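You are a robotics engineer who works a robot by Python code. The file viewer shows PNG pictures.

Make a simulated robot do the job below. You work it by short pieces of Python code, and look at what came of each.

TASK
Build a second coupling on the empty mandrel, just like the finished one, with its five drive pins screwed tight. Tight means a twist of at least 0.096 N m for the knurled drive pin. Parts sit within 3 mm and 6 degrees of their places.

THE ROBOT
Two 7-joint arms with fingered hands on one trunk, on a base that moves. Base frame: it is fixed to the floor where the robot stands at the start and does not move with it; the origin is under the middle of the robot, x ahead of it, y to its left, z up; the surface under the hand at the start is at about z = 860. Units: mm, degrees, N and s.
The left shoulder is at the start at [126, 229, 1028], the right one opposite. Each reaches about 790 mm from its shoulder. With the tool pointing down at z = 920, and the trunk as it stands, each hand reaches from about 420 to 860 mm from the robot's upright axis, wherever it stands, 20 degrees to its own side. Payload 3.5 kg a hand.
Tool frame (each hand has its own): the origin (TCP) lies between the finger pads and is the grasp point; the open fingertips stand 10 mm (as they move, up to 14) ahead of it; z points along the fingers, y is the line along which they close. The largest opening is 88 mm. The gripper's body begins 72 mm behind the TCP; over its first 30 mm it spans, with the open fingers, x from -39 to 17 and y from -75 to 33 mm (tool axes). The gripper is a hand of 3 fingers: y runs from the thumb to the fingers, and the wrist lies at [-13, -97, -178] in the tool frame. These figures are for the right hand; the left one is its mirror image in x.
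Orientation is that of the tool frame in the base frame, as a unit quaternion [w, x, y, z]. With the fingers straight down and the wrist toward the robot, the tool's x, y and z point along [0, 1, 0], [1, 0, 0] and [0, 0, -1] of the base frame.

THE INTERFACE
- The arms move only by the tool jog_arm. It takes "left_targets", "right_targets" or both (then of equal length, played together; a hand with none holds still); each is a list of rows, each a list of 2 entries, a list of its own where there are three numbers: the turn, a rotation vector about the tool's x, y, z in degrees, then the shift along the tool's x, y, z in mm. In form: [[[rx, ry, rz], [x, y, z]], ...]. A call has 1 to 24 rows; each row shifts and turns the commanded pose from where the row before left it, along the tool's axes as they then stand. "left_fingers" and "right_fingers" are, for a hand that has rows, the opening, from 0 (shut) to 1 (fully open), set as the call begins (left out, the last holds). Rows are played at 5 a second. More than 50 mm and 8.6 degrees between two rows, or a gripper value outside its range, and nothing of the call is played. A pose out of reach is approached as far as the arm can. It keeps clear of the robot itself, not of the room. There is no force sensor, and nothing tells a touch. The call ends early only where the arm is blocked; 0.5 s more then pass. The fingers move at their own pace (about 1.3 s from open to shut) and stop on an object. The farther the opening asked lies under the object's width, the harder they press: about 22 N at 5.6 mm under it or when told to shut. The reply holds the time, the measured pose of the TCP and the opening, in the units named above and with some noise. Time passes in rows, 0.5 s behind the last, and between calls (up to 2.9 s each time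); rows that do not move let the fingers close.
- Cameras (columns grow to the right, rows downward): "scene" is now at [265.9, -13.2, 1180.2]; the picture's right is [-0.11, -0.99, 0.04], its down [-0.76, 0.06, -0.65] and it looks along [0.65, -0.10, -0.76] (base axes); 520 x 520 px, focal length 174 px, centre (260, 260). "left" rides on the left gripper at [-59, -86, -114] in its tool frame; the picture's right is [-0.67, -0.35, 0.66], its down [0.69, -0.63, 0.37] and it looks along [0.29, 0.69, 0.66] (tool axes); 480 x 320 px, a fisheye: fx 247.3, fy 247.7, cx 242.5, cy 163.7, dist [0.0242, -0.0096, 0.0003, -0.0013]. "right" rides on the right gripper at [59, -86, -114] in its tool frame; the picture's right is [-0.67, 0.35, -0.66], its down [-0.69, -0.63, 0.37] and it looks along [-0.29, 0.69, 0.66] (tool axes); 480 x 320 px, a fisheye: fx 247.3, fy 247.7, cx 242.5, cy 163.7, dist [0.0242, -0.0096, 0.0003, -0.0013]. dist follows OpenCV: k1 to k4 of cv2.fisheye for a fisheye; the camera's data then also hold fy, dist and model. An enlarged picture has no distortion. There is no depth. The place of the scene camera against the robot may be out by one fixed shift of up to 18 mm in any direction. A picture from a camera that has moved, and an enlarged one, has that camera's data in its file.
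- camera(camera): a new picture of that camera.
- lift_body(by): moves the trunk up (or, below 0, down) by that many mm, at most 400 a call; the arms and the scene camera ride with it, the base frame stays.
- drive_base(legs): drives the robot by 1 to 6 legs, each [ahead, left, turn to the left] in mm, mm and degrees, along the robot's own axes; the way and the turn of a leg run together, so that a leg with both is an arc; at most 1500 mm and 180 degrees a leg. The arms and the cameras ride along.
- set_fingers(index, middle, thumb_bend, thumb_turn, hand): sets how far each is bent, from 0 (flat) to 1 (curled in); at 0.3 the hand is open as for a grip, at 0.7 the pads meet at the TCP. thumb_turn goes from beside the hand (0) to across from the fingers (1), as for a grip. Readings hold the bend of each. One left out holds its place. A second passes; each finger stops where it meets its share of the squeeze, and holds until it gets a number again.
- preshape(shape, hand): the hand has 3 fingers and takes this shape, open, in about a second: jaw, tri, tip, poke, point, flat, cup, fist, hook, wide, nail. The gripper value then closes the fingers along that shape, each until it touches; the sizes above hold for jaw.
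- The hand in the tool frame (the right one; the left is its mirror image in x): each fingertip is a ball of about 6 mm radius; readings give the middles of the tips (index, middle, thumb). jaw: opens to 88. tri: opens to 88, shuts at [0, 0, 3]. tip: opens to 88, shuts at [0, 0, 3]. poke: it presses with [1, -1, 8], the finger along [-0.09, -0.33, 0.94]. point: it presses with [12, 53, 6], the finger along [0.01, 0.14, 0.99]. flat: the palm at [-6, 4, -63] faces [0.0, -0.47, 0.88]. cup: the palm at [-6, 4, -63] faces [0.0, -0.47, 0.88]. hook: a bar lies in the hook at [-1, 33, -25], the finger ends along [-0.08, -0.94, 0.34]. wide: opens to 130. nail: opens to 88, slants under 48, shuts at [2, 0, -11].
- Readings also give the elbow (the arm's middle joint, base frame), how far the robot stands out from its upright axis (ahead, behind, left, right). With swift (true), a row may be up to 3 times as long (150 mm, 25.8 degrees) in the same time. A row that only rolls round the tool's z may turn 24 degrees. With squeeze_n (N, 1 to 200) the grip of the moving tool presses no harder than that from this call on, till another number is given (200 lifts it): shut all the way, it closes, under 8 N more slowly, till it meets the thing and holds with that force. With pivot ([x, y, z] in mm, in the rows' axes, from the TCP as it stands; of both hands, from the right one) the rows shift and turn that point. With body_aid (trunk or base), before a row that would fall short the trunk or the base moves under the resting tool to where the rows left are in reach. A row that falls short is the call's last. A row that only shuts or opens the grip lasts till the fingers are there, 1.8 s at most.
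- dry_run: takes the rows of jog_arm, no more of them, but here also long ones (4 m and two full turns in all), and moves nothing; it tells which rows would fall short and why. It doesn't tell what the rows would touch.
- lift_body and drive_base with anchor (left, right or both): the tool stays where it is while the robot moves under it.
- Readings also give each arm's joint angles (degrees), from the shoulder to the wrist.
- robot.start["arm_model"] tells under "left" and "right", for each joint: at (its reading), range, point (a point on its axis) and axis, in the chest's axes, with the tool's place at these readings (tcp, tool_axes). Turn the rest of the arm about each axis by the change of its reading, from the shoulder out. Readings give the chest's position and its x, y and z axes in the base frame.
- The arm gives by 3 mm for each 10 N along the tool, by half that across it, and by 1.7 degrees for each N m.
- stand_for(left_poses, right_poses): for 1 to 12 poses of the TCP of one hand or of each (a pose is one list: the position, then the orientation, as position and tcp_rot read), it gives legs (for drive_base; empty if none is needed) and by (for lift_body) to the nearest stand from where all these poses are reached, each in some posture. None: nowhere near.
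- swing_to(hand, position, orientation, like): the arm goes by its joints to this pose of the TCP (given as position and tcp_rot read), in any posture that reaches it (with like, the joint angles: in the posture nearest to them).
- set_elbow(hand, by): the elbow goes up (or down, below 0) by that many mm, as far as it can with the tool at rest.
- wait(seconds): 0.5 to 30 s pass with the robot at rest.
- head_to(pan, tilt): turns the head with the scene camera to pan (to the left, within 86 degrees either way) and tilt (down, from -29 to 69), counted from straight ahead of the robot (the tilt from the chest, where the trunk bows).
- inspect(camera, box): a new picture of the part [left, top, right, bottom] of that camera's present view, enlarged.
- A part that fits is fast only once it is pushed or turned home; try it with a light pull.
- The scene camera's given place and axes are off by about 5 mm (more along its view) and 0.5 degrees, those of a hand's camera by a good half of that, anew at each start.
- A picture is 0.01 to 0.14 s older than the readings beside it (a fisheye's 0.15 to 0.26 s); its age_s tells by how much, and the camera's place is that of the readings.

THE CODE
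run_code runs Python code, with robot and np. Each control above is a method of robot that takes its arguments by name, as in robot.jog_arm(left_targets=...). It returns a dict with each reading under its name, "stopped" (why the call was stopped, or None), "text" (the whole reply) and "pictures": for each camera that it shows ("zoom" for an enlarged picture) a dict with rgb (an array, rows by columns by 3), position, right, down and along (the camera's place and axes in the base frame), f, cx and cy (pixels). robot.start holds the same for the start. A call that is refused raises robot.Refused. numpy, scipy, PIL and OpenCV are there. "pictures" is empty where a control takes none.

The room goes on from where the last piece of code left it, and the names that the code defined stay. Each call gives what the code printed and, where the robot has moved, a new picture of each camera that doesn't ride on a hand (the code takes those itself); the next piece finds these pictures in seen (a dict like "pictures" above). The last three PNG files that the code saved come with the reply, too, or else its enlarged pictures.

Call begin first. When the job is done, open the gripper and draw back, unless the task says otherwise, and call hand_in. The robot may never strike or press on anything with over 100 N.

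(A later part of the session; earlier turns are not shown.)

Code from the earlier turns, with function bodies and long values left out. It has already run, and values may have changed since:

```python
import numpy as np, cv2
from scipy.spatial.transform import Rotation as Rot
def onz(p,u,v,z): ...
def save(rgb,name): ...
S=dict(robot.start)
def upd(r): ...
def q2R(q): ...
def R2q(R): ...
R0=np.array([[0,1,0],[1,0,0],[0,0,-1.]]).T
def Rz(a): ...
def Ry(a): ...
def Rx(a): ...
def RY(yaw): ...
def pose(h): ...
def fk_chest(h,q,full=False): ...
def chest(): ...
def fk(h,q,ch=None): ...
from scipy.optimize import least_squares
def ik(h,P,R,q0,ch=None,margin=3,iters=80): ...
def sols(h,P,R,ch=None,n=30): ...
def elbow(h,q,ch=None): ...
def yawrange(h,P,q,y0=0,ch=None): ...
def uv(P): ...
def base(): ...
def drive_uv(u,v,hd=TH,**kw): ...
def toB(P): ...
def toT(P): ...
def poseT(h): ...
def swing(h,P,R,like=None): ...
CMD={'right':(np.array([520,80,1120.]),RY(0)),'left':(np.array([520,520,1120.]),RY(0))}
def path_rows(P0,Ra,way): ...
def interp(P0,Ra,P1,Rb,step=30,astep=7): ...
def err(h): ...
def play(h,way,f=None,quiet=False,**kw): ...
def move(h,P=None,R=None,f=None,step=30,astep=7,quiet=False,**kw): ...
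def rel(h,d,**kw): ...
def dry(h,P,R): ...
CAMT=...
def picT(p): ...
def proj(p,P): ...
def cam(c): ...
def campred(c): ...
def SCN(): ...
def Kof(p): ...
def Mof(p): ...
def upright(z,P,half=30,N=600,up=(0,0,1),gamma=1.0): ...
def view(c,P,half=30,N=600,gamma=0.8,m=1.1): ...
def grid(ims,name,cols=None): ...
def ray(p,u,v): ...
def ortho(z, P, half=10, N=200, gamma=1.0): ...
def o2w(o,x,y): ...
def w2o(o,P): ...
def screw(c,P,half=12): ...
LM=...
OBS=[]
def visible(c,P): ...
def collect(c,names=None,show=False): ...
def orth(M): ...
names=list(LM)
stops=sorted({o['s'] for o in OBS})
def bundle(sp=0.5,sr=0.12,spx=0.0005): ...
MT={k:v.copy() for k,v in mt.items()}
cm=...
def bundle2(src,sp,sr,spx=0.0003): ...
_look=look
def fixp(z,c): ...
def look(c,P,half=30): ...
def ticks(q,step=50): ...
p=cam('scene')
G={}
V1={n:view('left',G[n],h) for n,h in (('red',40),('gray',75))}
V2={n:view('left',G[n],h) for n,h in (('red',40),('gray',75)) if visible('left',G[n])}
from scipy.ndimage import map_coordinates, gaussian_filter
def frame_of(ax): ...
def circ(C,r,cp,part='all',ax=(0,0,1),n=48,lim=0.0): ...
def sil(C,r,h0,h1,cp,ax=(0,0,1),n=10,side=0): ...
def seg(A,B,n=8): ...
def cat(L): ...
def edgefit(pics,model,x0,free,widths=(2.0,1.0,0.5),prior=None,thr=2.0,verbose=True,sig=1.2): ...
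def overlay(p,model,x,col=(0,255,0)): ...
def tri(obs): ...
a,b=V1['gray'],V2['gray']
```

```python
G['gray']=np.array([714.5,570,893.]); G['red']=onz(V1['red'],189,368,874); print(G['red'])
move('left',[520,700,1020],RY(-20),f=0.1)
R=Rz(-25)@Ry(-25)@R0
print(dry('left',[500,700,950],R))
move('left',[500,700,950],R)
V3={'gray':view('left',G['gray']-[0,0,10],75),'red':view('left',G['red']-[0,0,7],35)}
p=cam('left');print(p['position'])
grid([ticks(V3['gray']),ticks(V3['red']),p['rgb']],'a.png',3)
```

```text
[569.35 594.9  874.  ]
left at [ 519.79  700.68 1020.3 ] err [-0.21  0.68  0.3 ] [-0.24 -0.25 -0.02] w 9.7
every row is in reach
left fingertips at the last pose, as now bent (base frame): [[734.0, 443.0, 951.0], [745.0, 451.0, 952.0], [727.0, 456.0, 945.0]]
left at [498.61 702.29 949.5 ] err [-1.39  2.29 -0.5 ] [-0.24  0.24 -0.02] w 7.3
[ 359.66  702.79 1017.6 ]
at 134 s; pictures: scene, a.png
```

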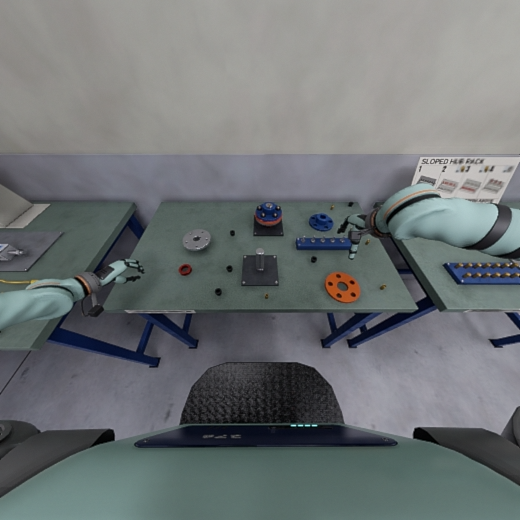

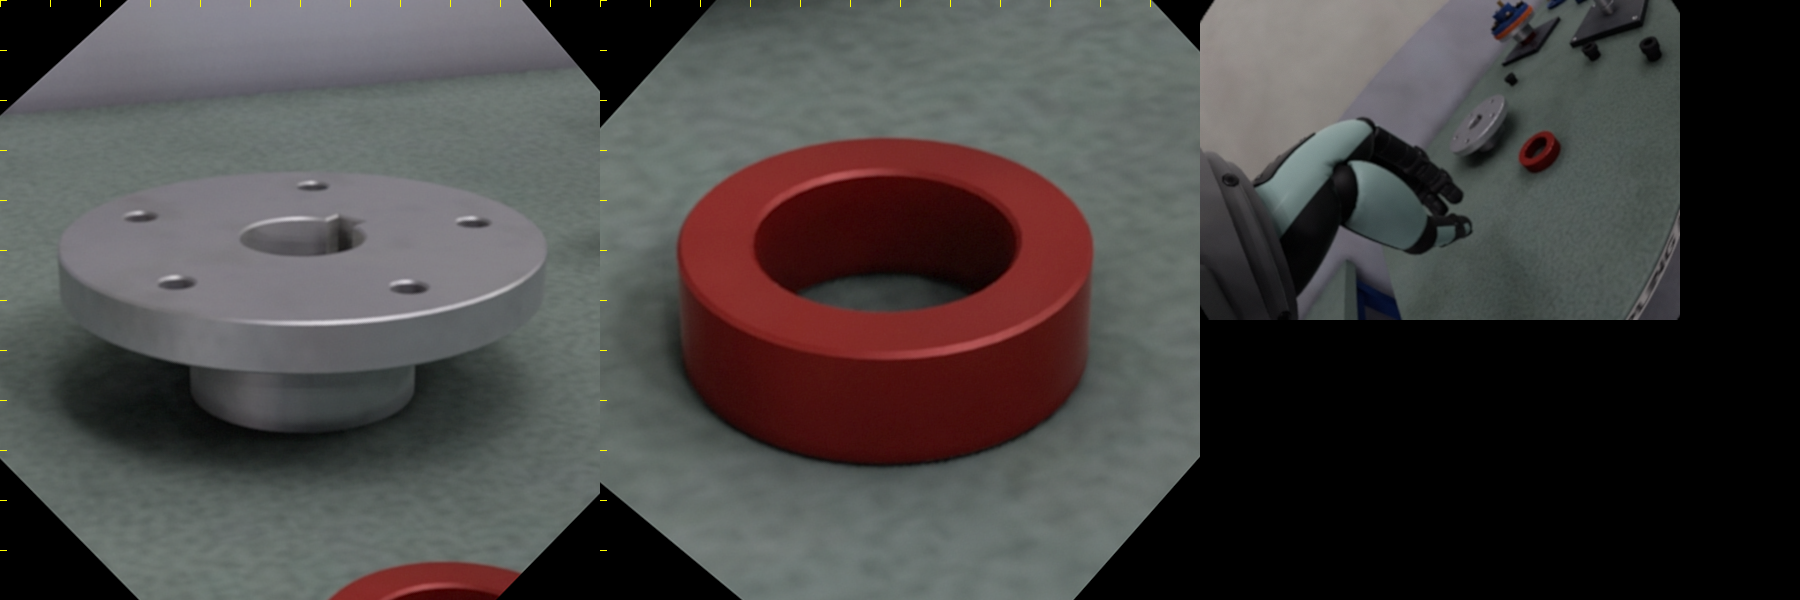

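```python
def axis_of(x): 
    a=np.array([x.get('tu',0),x.get('tv',0),57.3]);return a/np.linalg.norm(a)
def m_ring(x,p):
    cp=p['position'];ax=axis_of(x);C=np.array([x['u'],x['v'],x['z']])
    return [circ(C,x['ro'],cp,'far',ax),circ(C,x['ri'],cp,'near',ax),circ(C-ax*x['h'],x['ro'],cp,'near',ax),sil(C,x['ro'],-x['h']+1,-1,cp,ax,5)]
xr=edgefit([V1['red'],V3['red']],m_ring,dict(u=569.3,v=594.9,z=875,ro=24,ri=15.5,h=14),['u','v','z','ro','ri','h'],widths=(3,1.5,.7,.4))
def m_gray(x,p):
    cp=p['position'];ax=axis_of(x);C=np.array([x['u'],x['v'],x['z']]);e1,e2,_=frame_of(ax)
    L=[circ(C,x['ro'],cp,'far',ax,96),circ(C,x['ri'],cp,'near',ax),circ(C-ax*x['h'],x['ro'],cp,'near',ax,96),sil(C,x['ro'],-x['h']+1,-1,cp,ax,5)]
    for k in range(5):
        a=np.radians(x['a']+72*k); L.append(circ(C+x['pc']*(np.cos(a)*e1+np.sin(a)*e2),x['rh'],cp,'all',ax,16))
    if p.get('boss'): L+=[circ(C-ax*x['H'],x['rb'],cp,'near',ax),sil(C,x['rb'],-x['H']+1,-x['H']+6,cp,ax,5)]
    return L
V3['gray']['boss']=True
xg=edgefit([V1['gray'],V2['gray'],V3['gray']],m_gray,dict(u=714.5,v=570,z=893,ro=61,ri=15.7,h=12,a=-24,pc=45,rh=4,H=33,rb=29),['u','v','z','ro','ri','h','a','pc','rh','H','rb'],widths=(4,2,1,.6))
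grid([overlay(V1['red'],m_ring,xr),overlay(V3['red'],m_ring,xr),overlay(V2['gray'],m_gray,xg),overlay(V3['gray'],m_gray,xg)],'a.png',2)
```

```text
{'u': 570.57, 'v': 596.2, 'z': 875.03, 'ro': 23.78, 'ri': 15.41, 'h': 14.91} med 0.07 [23, 81]
{'u': 715.03, 'v': 569.86, 'z': 889.85, 'ro': 61.18, 'ri': 15.81, 'h': 2.99, 'a': -24.17, 'pc': 46.06, 'rh': 3.99, 'H': 30.86, 'rb': 27.83} med 0.217 [183, 177, 58]
at 134 s; pictures: a.png
```

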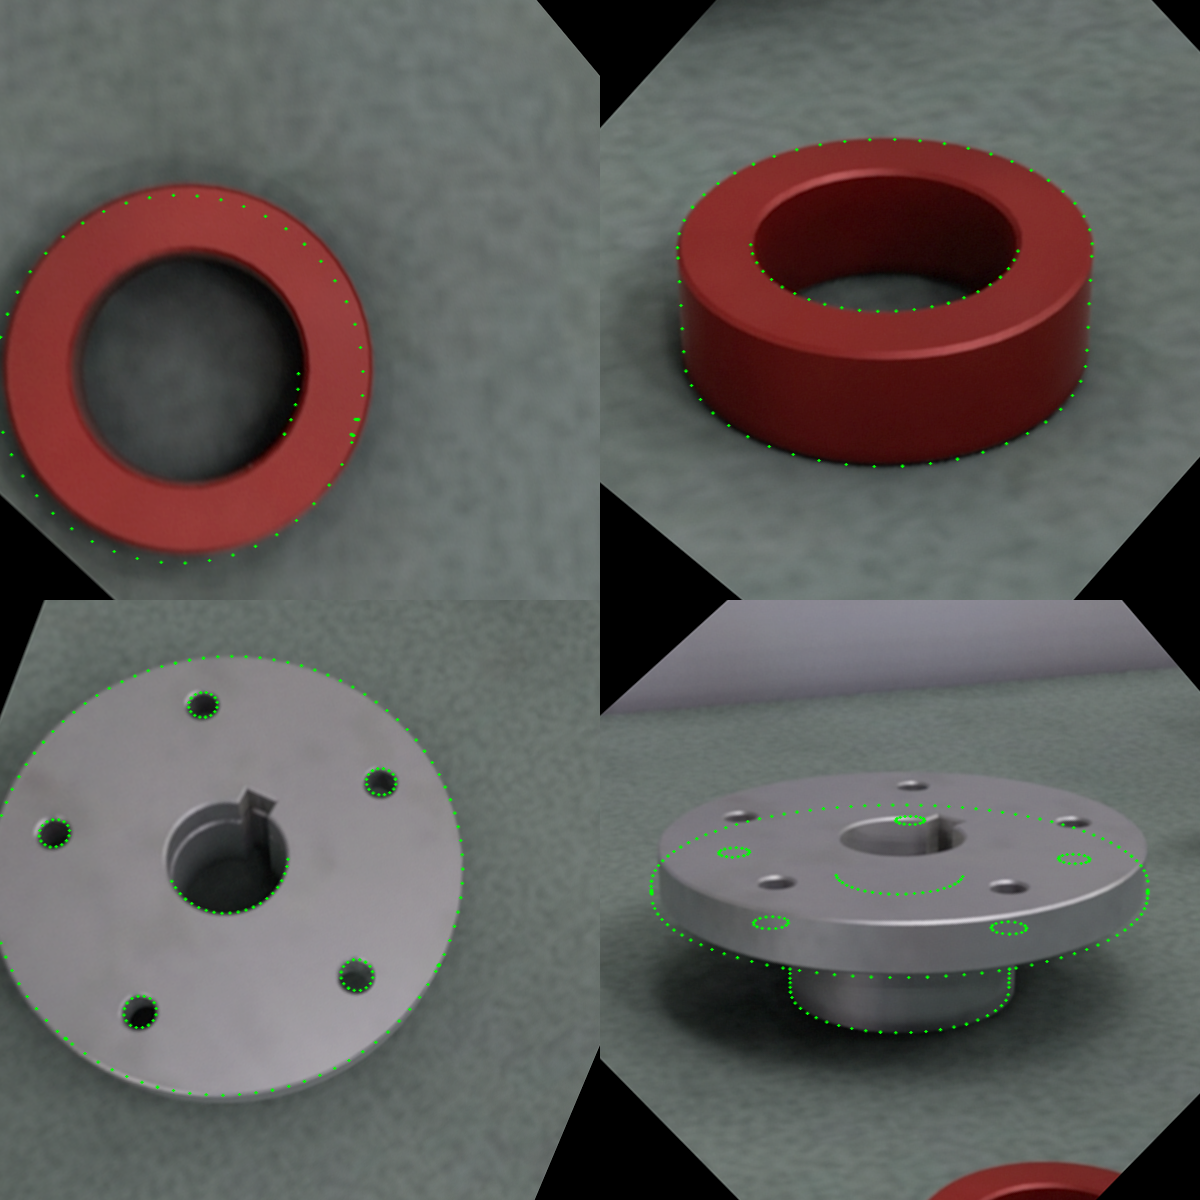

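```python
DIRTY=[True]
_upd=upd
def upd(r):
    DIRTY[0]=True
    return _upd(r)
def settle(t=0.8):
    _upd(robot.wait(seconds=t)); DIRTY[0]=False
def look(c,P,half=30):
    if DIRTY[0]: settle()
    return fixp(_look(c,P,half),c)
V3={'gray':view('left',G['gray']-[0,0,10],75),'red':view('left',G['red']-[0,0,7],35)}
move('left',[520,700,1020],RY(-20))
move('left',[640,660,1010],RY(0))
V1={n:view('left',G[n],h) for n,h in (('red',35),('gray',75))}
move('left',[720,650,1000],RY(-10))
V2={'gray':view('left',G['gray'],75)}
V3['gray']['boss']=True
xr=edgefit([V1['red'],V3['red']],m_ring,dict(u=569.3,v=594.9,z=875,ro=24,ri=15.5,h=14),['u','v','z','ro','ri','h'],widths=(3,1.5,.7,.4))
grid([overlay(V1['red'],m_ring,xr),overlay(V3['red'],m_ring,xr),ticks(V2['gray']),ticks(V3['gray']),ticks(V1['gray'])],'a.png',3)
```

```text
left at [ 520.24  699.35 1018.4 ] err [ 0.24 -0.65 -1.6 ] [-0.09  0.24 -0.17] w 7.3
left at [ 640.17  659.72 1009.  ] err [ 0.17 -0.28 -1.  ] [-0.06 -0.1   0.05] w 7.3
left at [719.71 649.34 998.6 ] err [-0.29 -0.66 -1.4 ] [-0.13  0.39  0.03] w 7.3
{'u': 570.41, 'v': 598.38, 'z': 875.93, 'ro': 23.46, 'ri': 15.07, 'h': 14.68} med 0.075 [44, 80]
at 140 s; pictures: scene, a.png
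```

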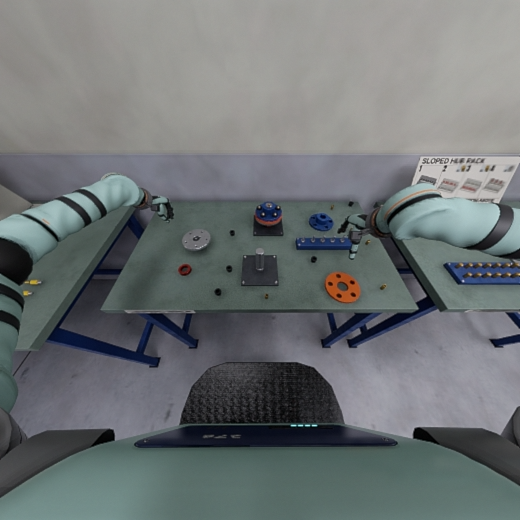

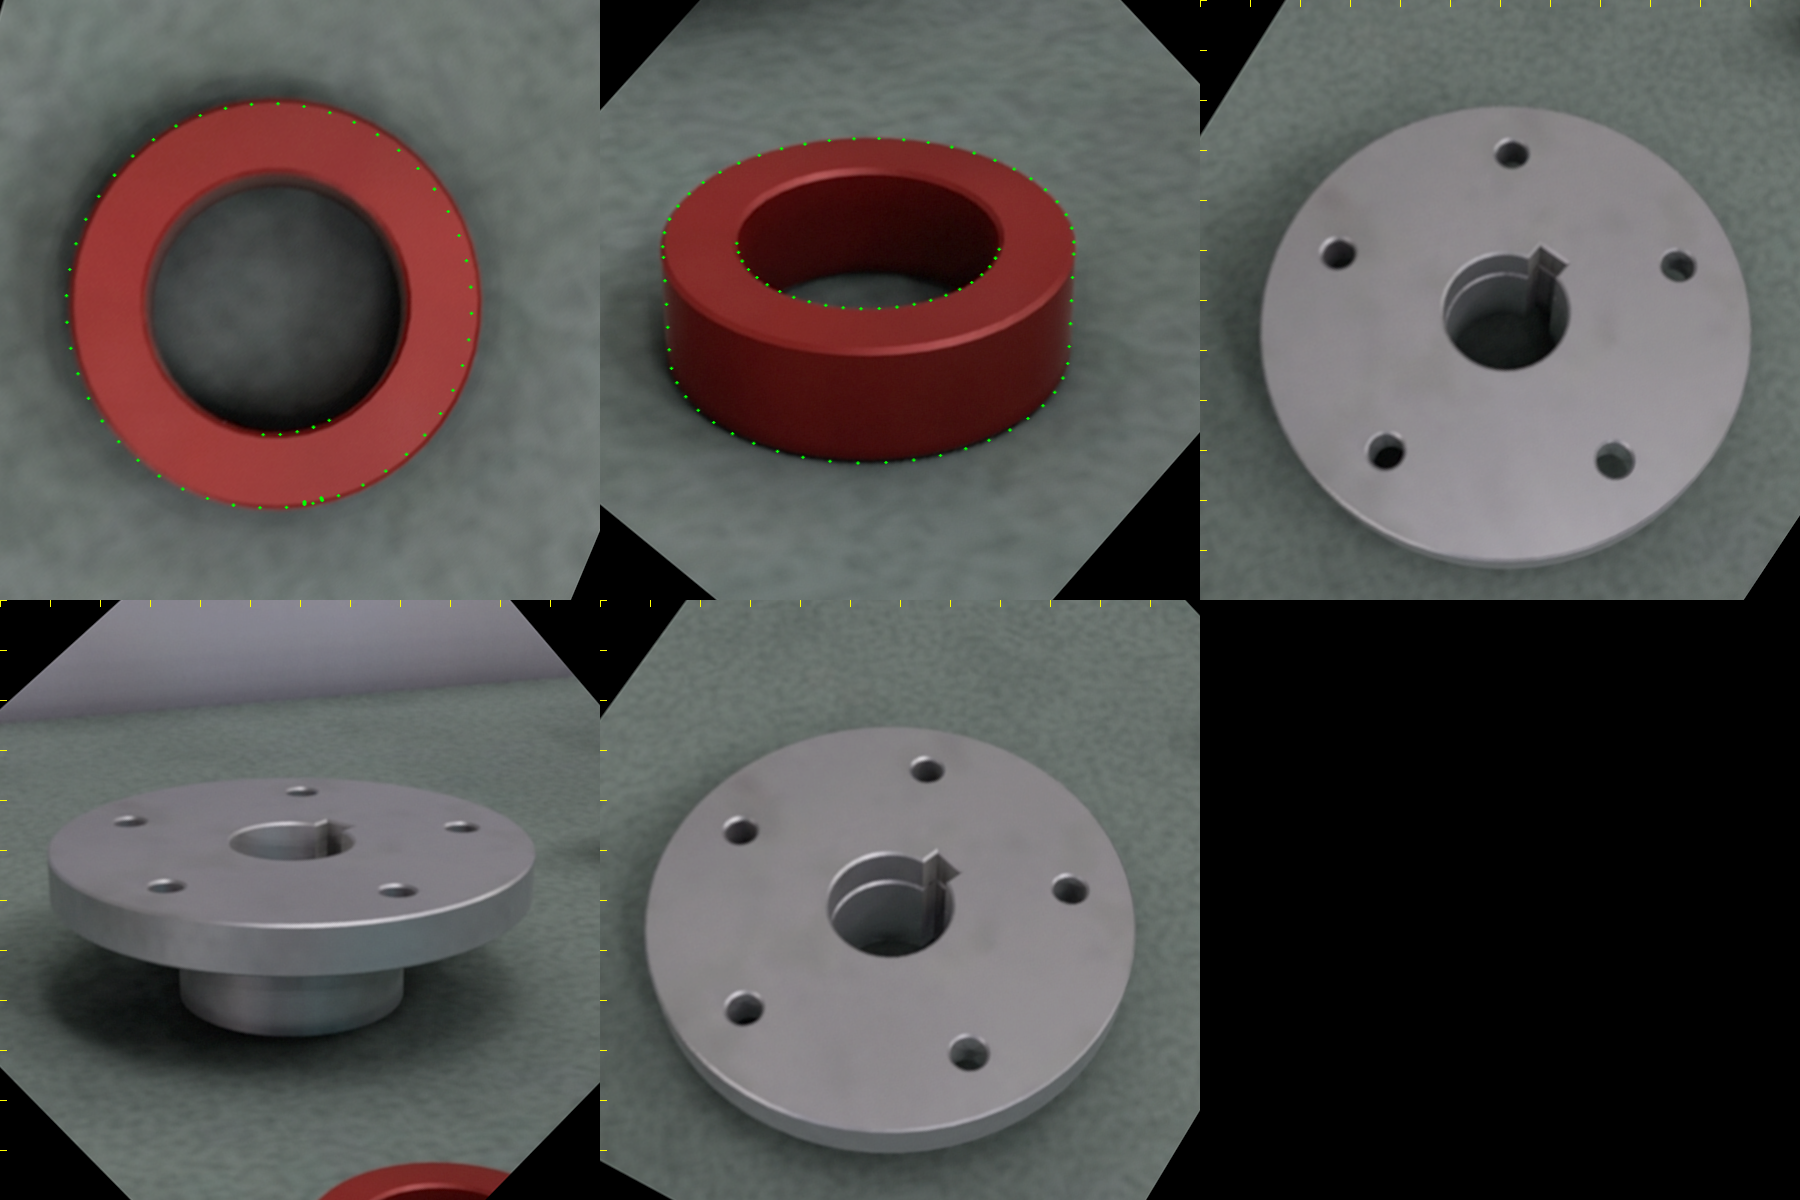

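```python
def mjit(model):
    def m(x,p):
        k=p.get('id'); o=np.array([x.get(f'{k}_{j}',0) for j in 'abc'])
        return [(P+o,T,mm) for P,T,mm in model(x,p)]
    return m
def fitj(pics,model,x0,free,jit=0.6,prior=None,**kw):
    x=dict(x0);fr=list(free);pr=dict(prior or {})
    for i,p in enumerate(pics):
        p['id']='p%d'%i
        for j in 'abc':
            k=f'p{i}_{j}'; x[k]=0.; fr.append(k); pr[k]=(0,p.get('jit',jit))
    vb=kw.pop('verbose',True)
    x=edgefit(pics,mjit(model),x,fr,prior=pr,verbose=False,**kw)
    if vb: print({k:round(x[k],2) for k in free},'med',round(x['_rms'],3),x['_n'],'off',[[round(x[f'p{i}_{j}'],1) for j in 'abc'] for i in range(len(pics))])
    return x
def ovs(pics,model,x,name='a.png',cols=3): grid([overlay(p,mjit(model),x) for p in pics],name,cols)
print(tri([(V1['gray'],291,304),(V2['gray'],306,312),(V3['gray'],292,241)]))
X=tri([(V1['gray'],291,304),(V2['gray'],306,312),(V3['gray'],292,241)])[0]
pics=[V1['gray'],V2['gray'],V3['gray']]
xg=fitj(pics,m_gray,dict(u=X[0],v=X[1],z=X[2],ro=60,ri=15.5,h=12,a=-24,pc=45,rh=4,H=38,rb=28),['u','v','z','ro','ri','h','a','pc','rh','H','rb'],widths=(3,2,1,.6))
xr=fitj([V1['red'],V3['red']],m_ring,xr,['u','v','z','ro','ri','h'],widths=(1.5,.7,.4))
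ovs(pics,m_gray,xg)
for p,pts in((V2['gray'],[(340,246),(366,266)]),(V1['gray'],[(337,250),(360,273)])):
    C=np.array([xg['u'],xg['v'],xg['z']])+[xg[p['id']+'_'+j] for j in 'abc']
    Q=[onz(p,u,v,C[2])-C for u,v in pts]; m=(Q[0]+Q[1])/2; print(np.degrees(np.arctan2(m[1],m[0])),np.linalg.norm(m),np.linalg.norm(Q[0]-Q[1]))
```

```text
(array([708.48, 572.89, 900.61]), np.float64(1.8962640653107887))
{'u': 708.15, 'v': 573.44, 'z': 901.04, 'ro': 58.43, 'ri': 14.88, 'h': 11.28, 'a': -24.09, 'pc': 43.66, 'rh': 3.91, 'H': 38.95, 'rb': 27.87} med 0.073 [205, 203, 237] off [[-0.4, 0.3, 0.5], [-0.1, -2.3, 0.0], [0.6, 1.0, -0.6]]
{'u': 570.27, 'v': 598.34, 'z': 876.19, 'ro': 23.52, 'ri': 15.04, 'h': 14.61} med 0.053 [56, 81] off [[-0.3, -0.8, 0.3], [0.2, 0.1, -0.3]]
-60.24682254514638 18.789078919040513 8.311043913070383
-59.13490390292041 19.310385473947644 9.001048805457783
at 140 s; pictures: a.png
```

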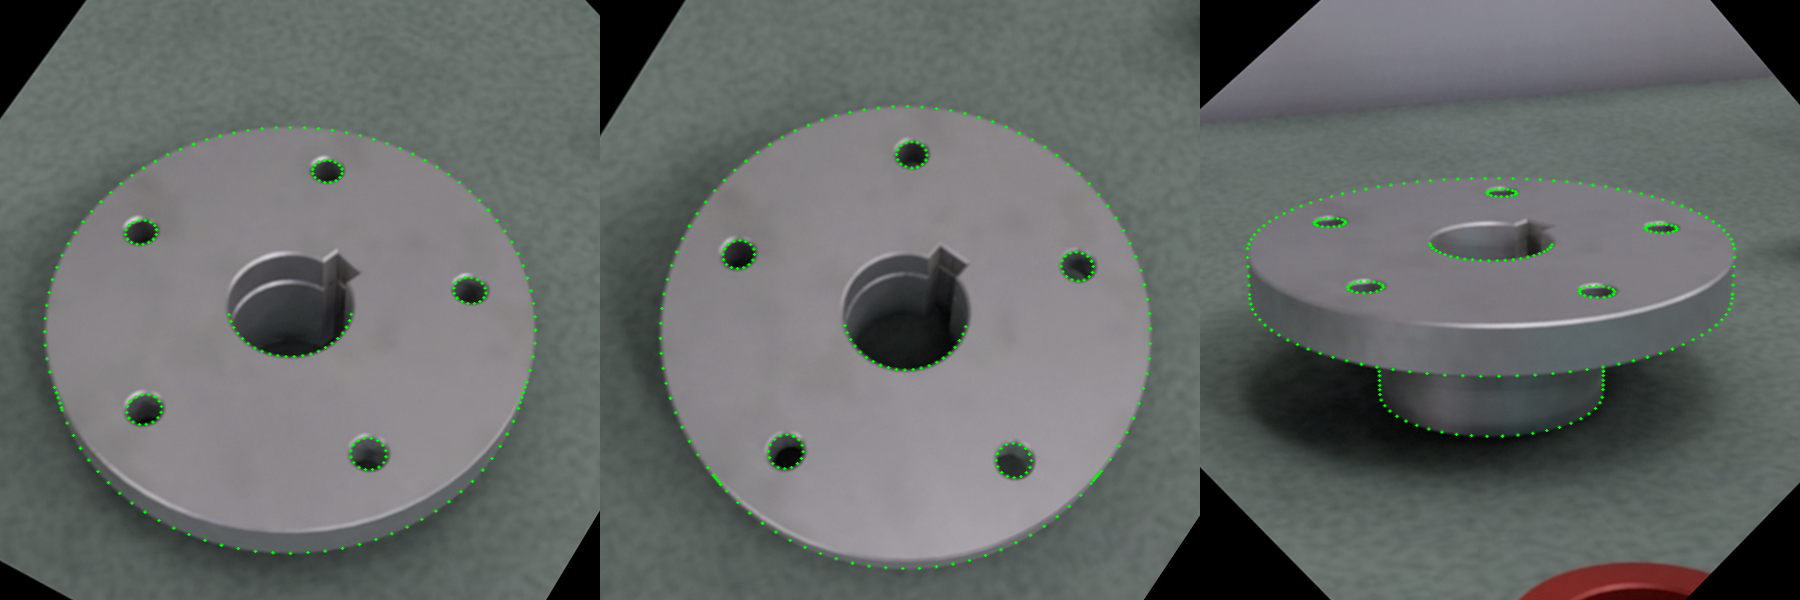

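```python
CORR={}
def upd(r):
    DIRTY[0]=True; CORR.clear()
    return _upd(r)
def applycorr(z,c):
    if c in CORR:
        piv,t,Rd=CORR[c]; M=Rd@Mof(z); z['position']=piv+t+Rd@(z['position']-piv); z['right'],z['down'],z['along']=M.T; z['loc']=True
    return z
def look(c,P,half=30):
    if DIRTY[0]: settle()
    return applycorr(fixp(_look(c,P,half),c),c)
def localize(c,names=None,verbose=True,sp=0.7,sr=0.1):
    CORR.pop(c,None)
    if DIRTY[0]: settle()
    ob=[]
    for n in names or LM:
        if c!='scene' and not visible(c,LM[n]): continue
        Q,z,o=screw(c,LM[n],9)
        if Q is None: continue
        u,v=proj(z,Q)[0]; ob.append((n,z,np.array([(u-z['cx'])/z['f'],(v-z['cy'])/z['f']])))
    if not ob:
        if verbose: print('no landmarks',c)
        return 0
    piv=ob[0][1]['position']; M=Mof(ob[0][1])
    def res(d):
        Rd=Rot.from_rotvec(d[3:],degrees=True).as_matrix(); out=[]
        for n,z,x in ob:
            X=(Rd@M).T@(LM[n]-piv-d[:3]); out+=list((X[:2]/X[2]-x)/0.0004/(1+x@x))
        return np.r_[out,d[:3]/sp,d[3:]/sr]
    s=least_squares(res,np.zeros(6),loss='soft_l1',f_scale=3)
    CORR[c]=(piv,s.x[:3],Rot.from_rotvec(s.x[3:],degrees=True).as_matrix())
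    if verbose: print('loc',c,[o[0] for o in ob],s.x,'res',np.abs(s.fun[:-6]).max().round(1))
    return len(ob)
MC=np.mean([LM[n] for n in('mFL','mFR','mBL','mBR')],0); FC=np.array([770.45+61.2,260.6,872.3]); print(MC)
move('left',[600,600,1020],RY(-10))
R=Rz(-40)@Ry(-30)@R0
print(dry('left',[560,470,985],R))
move('left',[560,470,985],R)
localize('left')
A1=view('left',MC+[0,0,55],75); F1=view('left',FC+[0,0,60],80)
move('left',[560,420,1030],RY(-20))
localize('left')
A2=view('left',MC+[0,0,100],35); F2=view('left',FC+[0,0,70],80)
grid([ticks(A1),ticks(F1),ticks(A2),ticks(F2)],'a.png',2)
```

```text
[570.97 300.9  872.32]
left at [ 599.29  597.74 1019.1 ] err [-0.71 -2.26 -0.9 ] [-0.    0.    0.03] w 7.3
every row is in reach
left fingertips at the last pose, as now bent (base frame): [[699.0, 205.0, 987.0], [711.0, 212.0, 988.0], [695.0, 224.0, 978.0]]
left at [559.83 468.66 988.2 ] err [-0.17 -1.34  3.2 ] [-0.08 -0.16 -0.24] w 7.3
loc left ['mFL', 'mFR', 'mBL', 'fFL', 'fFR'] [-0.56 -0.53 -0.14  0.03  0.01 -0.05] res 1.2
left at [ 561.34  419.4  1030.6 ] err [ 1.34 -0.6   0.6 ] [-0.09  0.24 -0.28] w 7.3
loc left ['mFL', 'mFR', 'mBL', 'fFR'] [ 0.21 -0.89 -0.03 -0.03  0.01 -0.01] res 0.3
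at 147 s; pictures: scene, a.png
```

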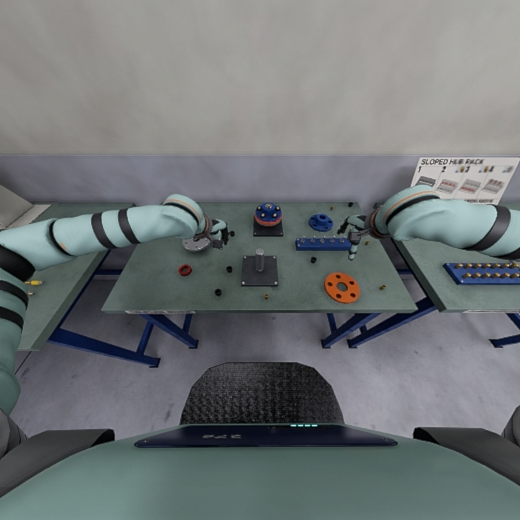

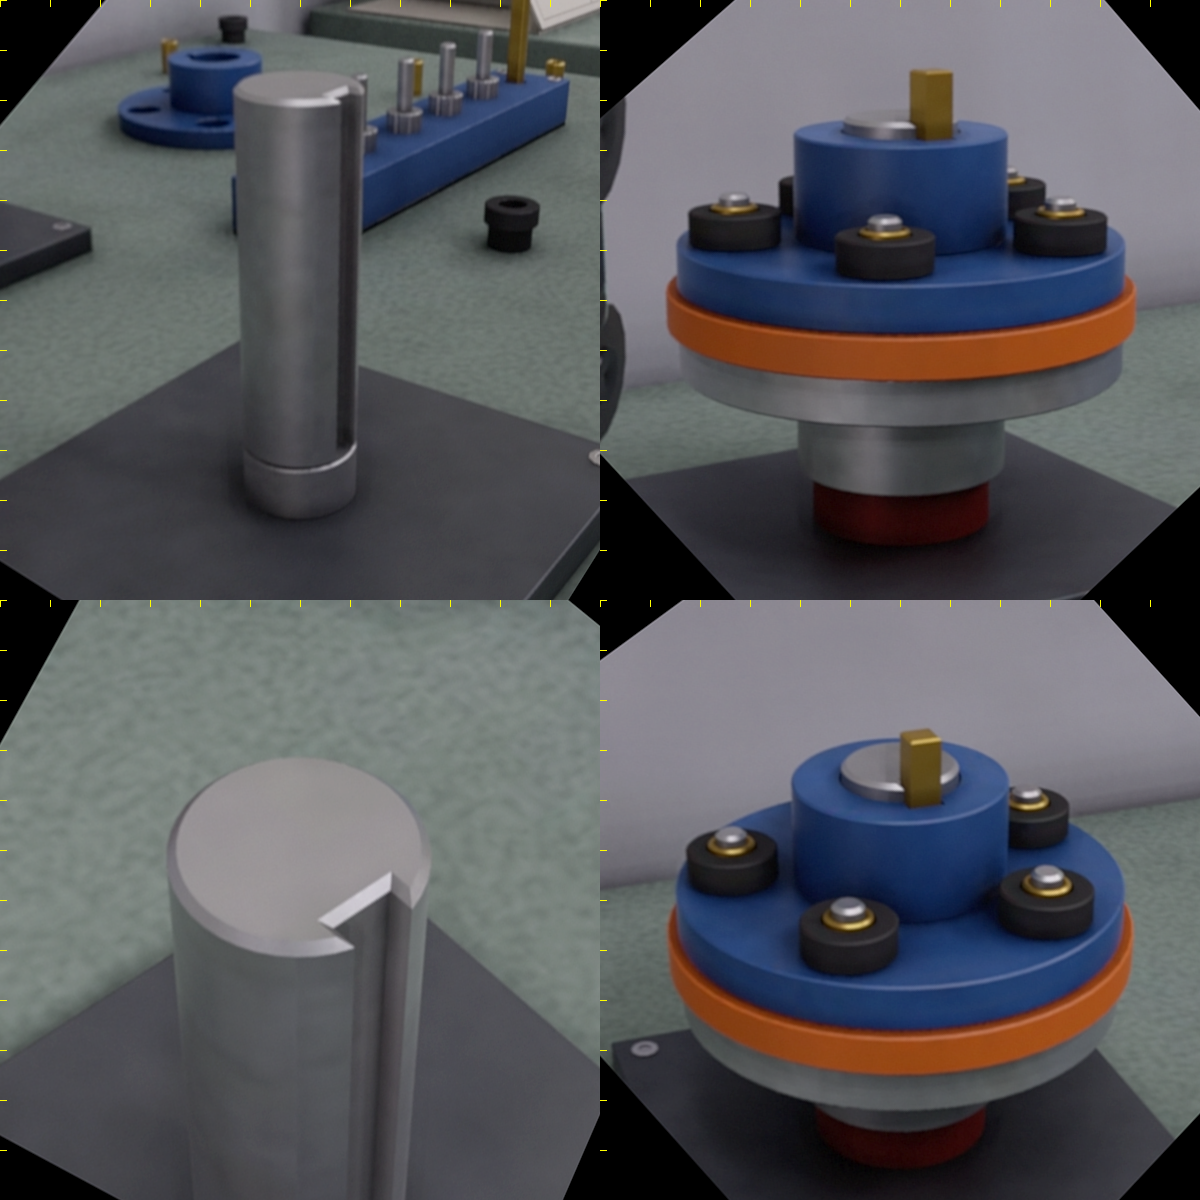

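```python
def hitcyl(p,u,v,C,r,far=False):
    o,d=ray(p,u,v); a=d[:2]@d[:2]; b=(o-C)[:2]@d[:2]; c=(o-C)[:2]@(o-C)[:2]-r*r
    t=(-b+(1 if far else -1)*np.sqrt(max(b*b-a*c,0)))/a; return o+t*d
def m_mand(x,p):
    cp=p['position'];C=np.array([x['u'],x['v'],x['z']])
    L=[sil(C,x['r'],-80,-4,cp,n=20),circ(C,x['rt'],cp,'far',lim=0.3)]
    if p is A1: L.append(circ([x['u'],x['v'],x['z0']],x['r'],cp,'near'))
    return L
A1['jit']=A2['jit']=0.15
xm=fitj([A1,A2],m_mand,dict(u=MC[0],v=MC[1],z=981,r=14.6,rt=13.5,z0=871.5),['u','v','z','r','rt','z0'],widths=(2,1,.5,.3))
Q=[onz(A2,u,v,xm['z'])-[xm['u'],xm['v'],0] for u,v in((319,319),(392,272))]; print(Q,np.linalg.norm(Q[0]-Q[1]))
for n,(u,v,r) in dict(ringbot=(300,545,23.5),bossbot=(300,492,28),flbot=(300,426,58.5),orbot=(300,380,61.5),ortop=(300,340,61.5),bluetop=(300,297,58.5),bossroot=(335,256,28),bosstop=(300,145,28),mand=(280,129,13.5),key=(330,72,17.5)).items():
    print(n,hitcyl(F1,u,v,FC,r)[2].round(1))
for (a,b) in (((285,217),(248,305)),((462,200),(447,273)),((135,195),(131,234)),((331,70),(320,136))):
    X,e=tri([(F1,*a),(F2,*b)]); d=X-FC; print(X,round(e,2),np.hypot(d[0],d[1]).round(1),np.degrees(np.arctan2(d[1],d[0])).round(1))
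ovs([A1,A2],m_mand,xm)
```

```text
{'u': 568.37, 'v': 305.37, 'z': 983.1, 'r': 14.34, 'rt': 13.31, 'z0': 875.5} med 0.045 [74, 48] off [[0.0, 0.0, -0.0], [-2.5, -0.0, 6.2]]
[array([ -7.68,   1.52, 983.1 ]), array([ -7.79,  -9.03, 983.1 ])] 10.549855247599623
ringbot 871.9
bossbot 888.1
flbot 915.1
orbot 927.3
ortop 937.0
bluetop 946.6
bossroot 949.8
bosstop 978.0
mand 979.8
key 994.6
[795.27 286.81 963.06] 0.02 44.8 144.2
[795.55 234.67 962.55] 0.28 44.4 -144.3
[844.47 302.57 962.6 ] 0.12 43.9 73.0
[815.93 261.03 994.94] 0.04 15.7 178.4
at 147 s; pictures: a.png
```

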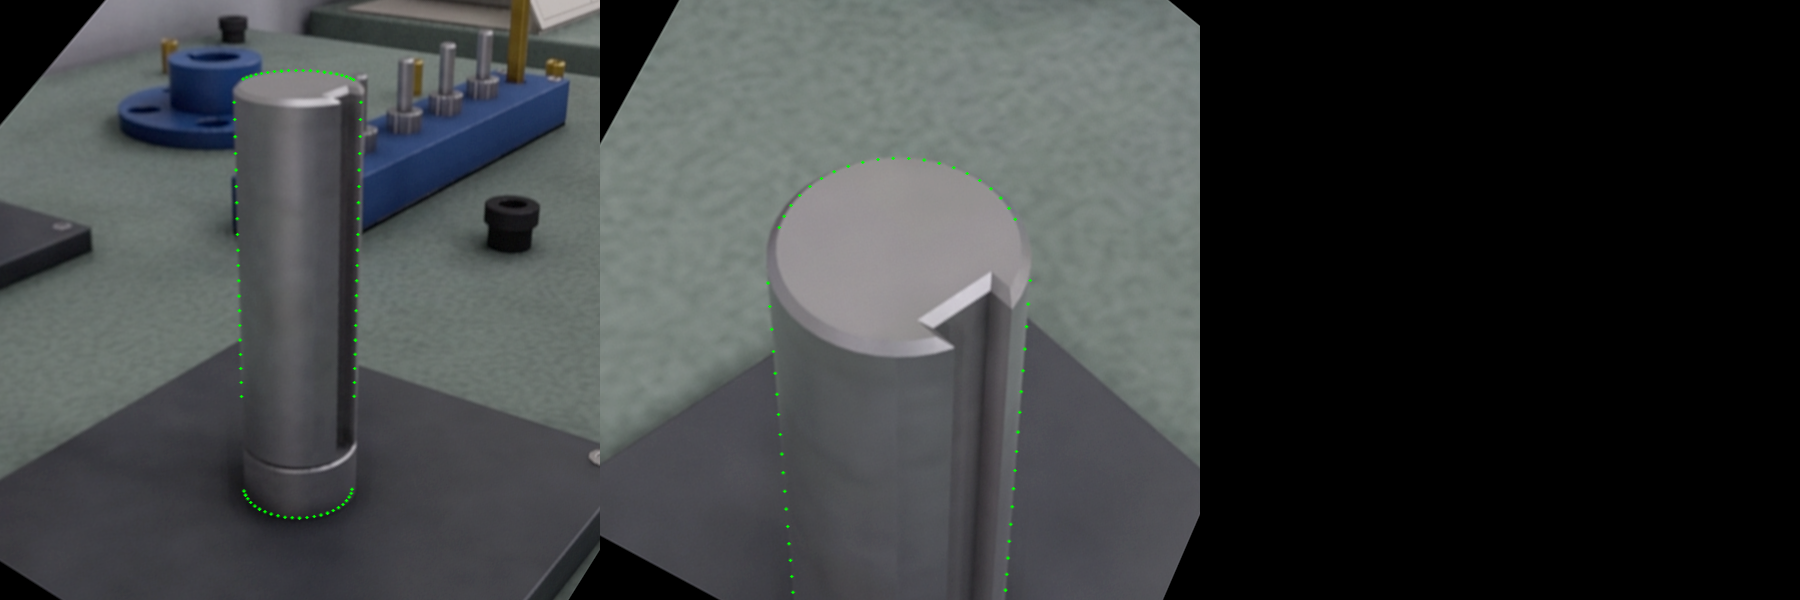

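```python
import inspect as _ins
def edgefit(pics,model,x0,free,widths=(2.0,1.0,0.5),prior=None,thr=2.0,verbose=True,sig=1.2):
    x=dict(x0)
    for p in pics:
        if '_g' not in p:
            p['_g']=gaussian_filter(np.sqrt(p['rgb'].astype(np.float32)/255)*255,(sig,sig,0))
            p['_ok']=cv2.erode((p['rgb'].max(2)>0).astype(np.uint8),np.ones((9,9),np.uint8),borderValue=0)
    for w in widths:
        data=[]
        for p in pics:
            P,T,m=cat(model(x,p)); a=proj(p,P); t=proj(p,P+0.1*T)-a; t/=np.maximum(np.linalg.norm(t,axis=1,keepdims=True),1e-9); n=np.c_[-t[:,1],t[:,0]]
            sc=p['f']/np.linalg.norm(P.mean(0)-p['position'])
            W=max(w*sc,2.0); ss=np.linspace(-W-1,W+1,int(4*W)+5)
            prof=0
            for o in(-1.5,0,1.5):
                Q=a[:,None,:]+ss[None,:,None]*n[:,None,:]+o*t[:,None,:]-0.5
                prof=prof+np.stack([map_coordinates(p['_g'][...,k],[Q[...,1],Q[...,0]],order=1,mode='nearest') for k in range(3)],-1)/3
            ok=map_coordinates(p['_ok'],[Q[...,1],Q[...,0]],order=0,mode='constant').min(1)>0
            g=np.linalg.norm(np.gradient(prof,ss,axis=1),axis=2)
            pk=np.zeros_like(g,bool); pk[:,1:-1]=(g[:,1:-1]>=g[:,:-2])&(g[:,1:-1]>=g[:,2:])
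            sc_=g*np.exp(-0.5*(ss/(0.9*W))**2)*pk; k=np.clip(sc_.argmax(1),1,len(ss)-2); i=np.arange(len(k))
            g0,g1,g2=g[i,k-1],g[i,k],g[i,k+1]; dd=np.clip(0.5*(g0-g2)/np.minimum(g0-2*g1+g2,-1e-6),-1,1)
            off=ss[k]+dd*(ss[1]-ss[0]); mm=m&ok&(g1>thr)&(sc_.max(1)>0)
            data.append((p,mm,a+off[:,None]*n,n,sc,np.minimum(g1/8,1)**0.5))
        fs=max(0.25*w,0.1)
        def raw(y):
            return [(((proj(p,cat(model(y,p))[0])-tg)*n).sum(1)/sc)[mm] for p,mm,tg,n,sc,wt in data]
        v0=np.array([x[k] for k in free])
        def res(v):
            y=dict(x); y.update(zip(free,v+v0)); out=[np.sign(r)*fs*np.sqrt(np.log1p((r/fs)**2))*d[5][d[1]] for r,d in zip(raw(y),data)]
            if prior: out.append(np.array([(y[k]-mu)/sd*0.2 for k,(mu,sd) in prior.items()]))
            out.append(v*0.002)
            return np.concatenate(out)
        s=least_squares(res,np.zeros(len(free)),max_nfev=25)
        x.update(zip(free,map(float,s.x+v0)))
    rr=raw(x); x['_rms']=float(np.median(np.abs(np.concatenate(rr)))); x['_n']=[int((np.abs(r)<0.25).sum()) for r in rr]
    if verbose: print({k:round(x[k],2) for k in free},'med',round(x['_rms'],3),x['_n'])
    return x
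xm=fitj([A1,A2],m_mand,dict(u=MC[0],v=MC[1],z=980,r=14.6,rt=13.5,z0=871.8),['u','v','z','r','rt','z0'],widths=(2,1,.5,.3))
Q=[onz(A2,u,v,xm['z'])-[xm['u'],xm['v'],0] for u,v in((319,319),(392,272))]; print(Q,np.linalg.norm(Q[0]-Q[1]))
pics=[V1['gray'],V2['gray'],V3['gray']]
xg=fitj(pics,m_gray,xg,['u','v','z','ro','ri','h','a','pc','rh','H','rb'],widths=(3,2,1,.6))
xr=fitj([V1['red'],V3['red']],m_ring,xr,['u','v','z','ro','ri','h'],widths=(1.5,.7,.4))
ovs([A1,A2],m_mand,xm,cols=2) if False else None
```

```text
{'u': 570.98, 'v': 300.98, 'z': 981.73, 'r': 15.09, 'rt': 13.89, 'z0': 872.51} med 0.043 [57, 49] off [[-0.0, -0.0, -0.0], [0.0, 0.0, 0.0]]
[array([ -9.44,   5.17, 981.73]), array([ -9.55,  -5.47, 981.73])] 10.63962773511511
{'u': 708.46, 'v': 572.98, 'z': 900.71, 'ro': 58.54, 'ri': 14.9, 'h': 11.28, 'a': -24.09, 'pc': 43.74, 'rh': 3.92, 'H': 39.0, 'rb': 27.91} med 0.077 [188, 194, 199] off [[-0.5, 0.7, 0.4], [-0.3, -1.9, -0.0], [0.7, 1.3, -0.4]]
{'u': 570.32, 'v': 598.1, 'z': 875.97, 'ro': 23.55, 'ri': 15.04, 'h': 14.59} med 0.052 [44, 80] off [[-0.3, -0.6, 0.2], [0.2, 0.3, -0.2]]
at 147 s; pictures: none, as the robot has not moved
```

```python
MZ=981.5; MCx=np.array([570.97,300.93,871.8])
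move('left',[600,430,1060],RY(0),f=1.0)
def campose(h,Cpos,target,roll=0):
    # tool pose whose camera sits at Cpos and looks at target, tool z as far down as possible (+roll)
    t,M=CAMT[h]; M=orth(M); a=np.array(target,float)-Cpos; a/=np.linalg.norm(a)
    return None
R=Rz(70)@Ry(-25)@R0
print(dry('right',[610,270,1075],R))
move('right',[610,270,1075],R,f=0.1)
ims=[]
for shp,f in (('wide',0.9),('jaw',0.53),('tip',0.53),('tip',0.2),('tri',0.2),('nail',0.2)):
    upd(robot.preshape(shape=shp,hand='left')); r=move('left',f=f,quiet=True); settle()
    print(shp,S['left_gripper_width'],S['left_fingertips'],S['left_bend'])
    ims.append(view('right',CMD['left'][0]+[-10,0,40],85,N=500))
print(ims[0]['position'])
grid(ims,'a.png',3)
```

```text
left at [ 600.67  429.31 1061.3 ] err [ 0.67 -0.69  1.3 ] [ 0.03 -0.16  0.12] w 81.9
every row is in reach
right fingertips at the last pose, as now bent (base frame): [[693.0, 47.0, 1092.0], [705.0, 40.0, 1094.0], [637.0, -21.0, 1053.0]]
right at [ 610.9   271.55 1075.2 ] err [0.9  1.55 0.2 ] [0.03 0.05 0.3 ] w 9.8
wide 116.3 [[-4.5, 63.7, -6.3], [9.8, 63.4, -6.1], [0.0, -64.9, -8.1]] [0.19, 0.2, 0.0, 1.0]
jaw 46.7 [[-5.4, 29.0, 3.5], [8.5, 30.9, 2.5], [0.0, -30.8, 2.2]] [0.5, 0.49, 0.49, 1.0]
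tip 46.9 [[0.3, 29.1, 4.3], [7.6, -3.2, -40.1], [-0.3, -30.4, 2.7]] [0.48, 0.93, 0.49, 1.0]
tip 14.9 [[-0.2, 14.1, 3.4], [6.4, -3.2, -39.0], [0.8, -15.8, 3.5]] [0.62, 0.93, 0.64, 1.0]
tri 18.1 [[-6.8, 15.0, 3.8], [8.0, 15.2, 2.6], [-0.3, -16.5, 1.1]] [0.62, 0.62, 0.61, 1.0]
nail 17.8 [[-2.1, 14.6, -9.7], [7.2, -3.2, -39.3], [-1.4, -14.9, -11.5]] [0.72, 0.93, 0.5, 1.0]
[ 511.83  172.63 1140.85]
at 171 s; pictures: scene, a.png
```

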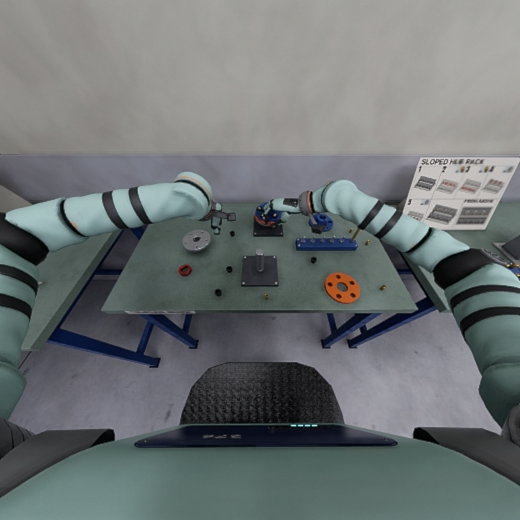

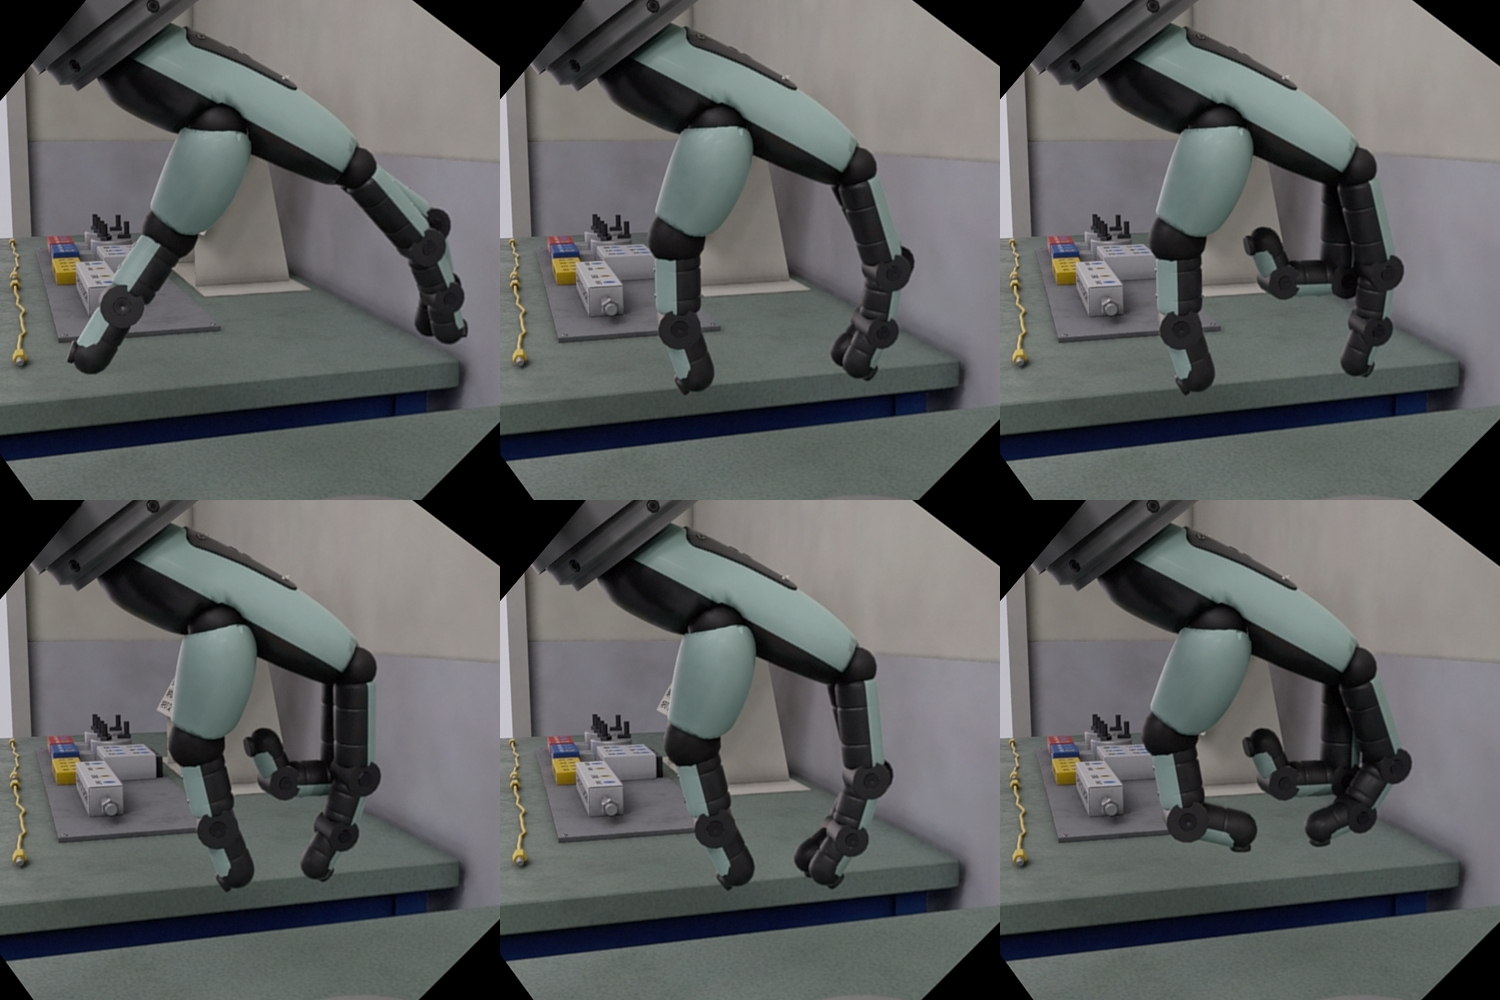

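```python
TZ=861.2
move('right',[560,120,1060],RY(30))
upd(robot.preshape(shape='tip',hand='left'))
Rr=Rx(-45)@R0
RP=np.array([570.3,598.1,TZ+8.5])
zt=Rr[:,2]
print(dry('left',RP-3*zt+[0,0,60],Rr))
move('left',[570,560,1040],Rr,f=0.75)
move('left',RP-3*zt+[0,0,40],Rr)
a=view('left',RP+[0,0,3],45)
x=fitj([a],m_ring,xr,['u','v'],jit=0.01,widths=(3,1.5,.7,.4))
print(S['left_fingertips'],S['left_joint angles'])
b=cam('left')
grid([overlay(a,m_ring,x),b['rgb']],'a.png')
```

```text
right at [ 560.31  121.2  1060.8 ] err [0.31 1.2  0.8 ] [ 0.15  0.07 -0.14] w 9.7
every row is in reach
left fingertips at the last pose, as now bent (base frame): [[803.0, 312.0, 931.0], [769.0, 364.0, 954.0], [712.0, 350.0, 932.0]]
left at [ 568.47  561.14 1039.5 ] err [-1.53  1.14 -0.5 ] [0.02 0.12 0.06] w 66.1
left at [570.86 602.17 911.5 ] err [ 0.56  1.95 -0.32] [-0.07  0.18  0.04] w 66.1
{'u': 569.76, 'v': 597.21} med 0.028 [30] off [[0.0, 0.0, -0.0]]
[[0.4, 39.3, 3.0], [7.2, -3.2, -39.3], [-0.1, -40.5, 2.6]] [24.2, 66.0, -39.4, 86.6, 124.1, -31.6, 9.0]
at 179 s; pictures: scene, a.png
```

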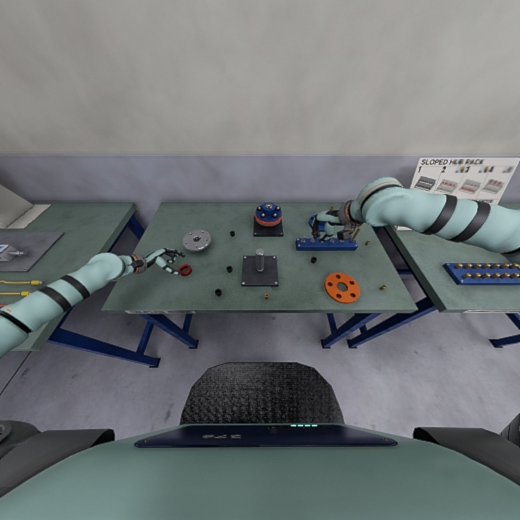

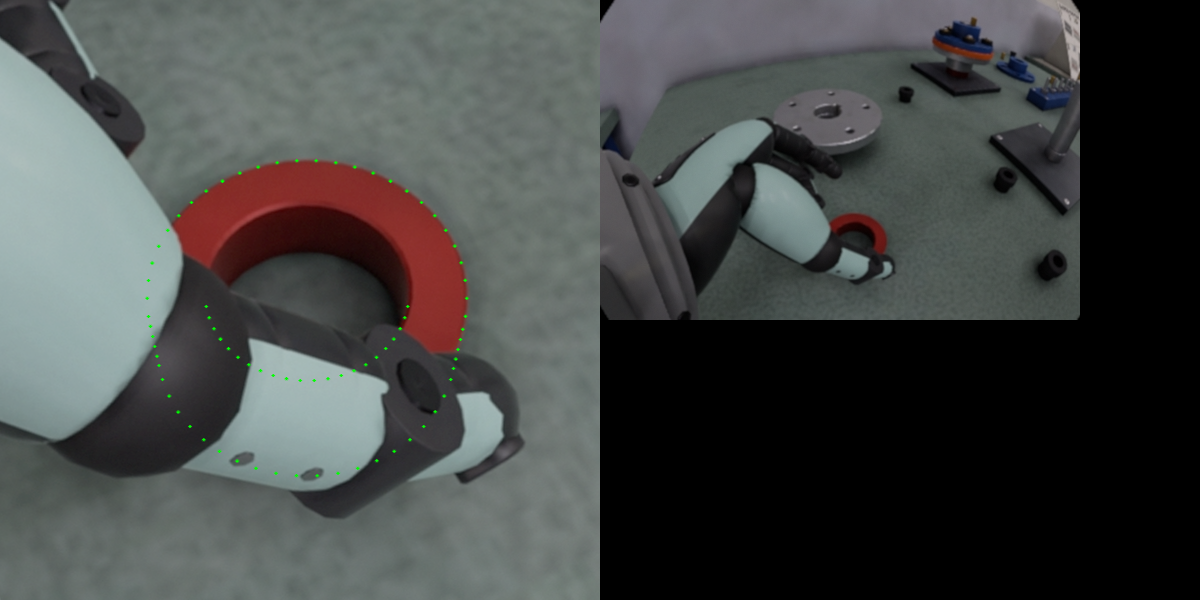

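```python
TM={'right':np.array([59.5,-86.3,-114.7]),'left':np.array([-59.5,-86.3,-114.7])}
def est(h):
    # best TCP estimate: mean of the TCP reading and the camera's reading; landmarks if localized
    if DIRTY[0]: settle()
    P,R=poseT(h); p=cam(h)
    if h in CORR:
        piv,t,Rd=CORR[h]; Pc=p['position']-R@TM[h]; return piv+t+Rd@(Pc-piv),Rd@R
    return 0.5*(P+p['position']-R@TM[h]),R
def servo(h,P,R=None,gain=0.7,**kw):
    move(h,P,R,quiet=True,**kw); e=np.array(P)-est(h)[0]
    if np.linalg.norm(e)>0.6: rel(h,gain*e,quiet=True)
    print(h,'servo first err',-e,'now',est(h)[0]-P)
RP=np.array([569.8,597.3,TZ+9.0])
servo('left',RP-3*zt+[0,0,12],step=10)
rel('left',[0,0,-12],step=4); print(est('left')[0]+3*zt)
a=view('left',RP,50); b=view('scene',RP+[0,0,20],60); c_=view('right',RP+[0,0,20],60) if visible('right',RP) else b
grid([a,b,c_],'a.png')
```

```text
left servo first err [-0.71  0.83  0.58] now [ 0.37 -0.18 -0.12]
left at [570.98 599.29 874.  ] err [0.68 0.45 2.08] [-0.07  0.18  0.04] w 66.1
[570.81 596.63 871.48]
at 184 s; pictures: scene, a.png
```

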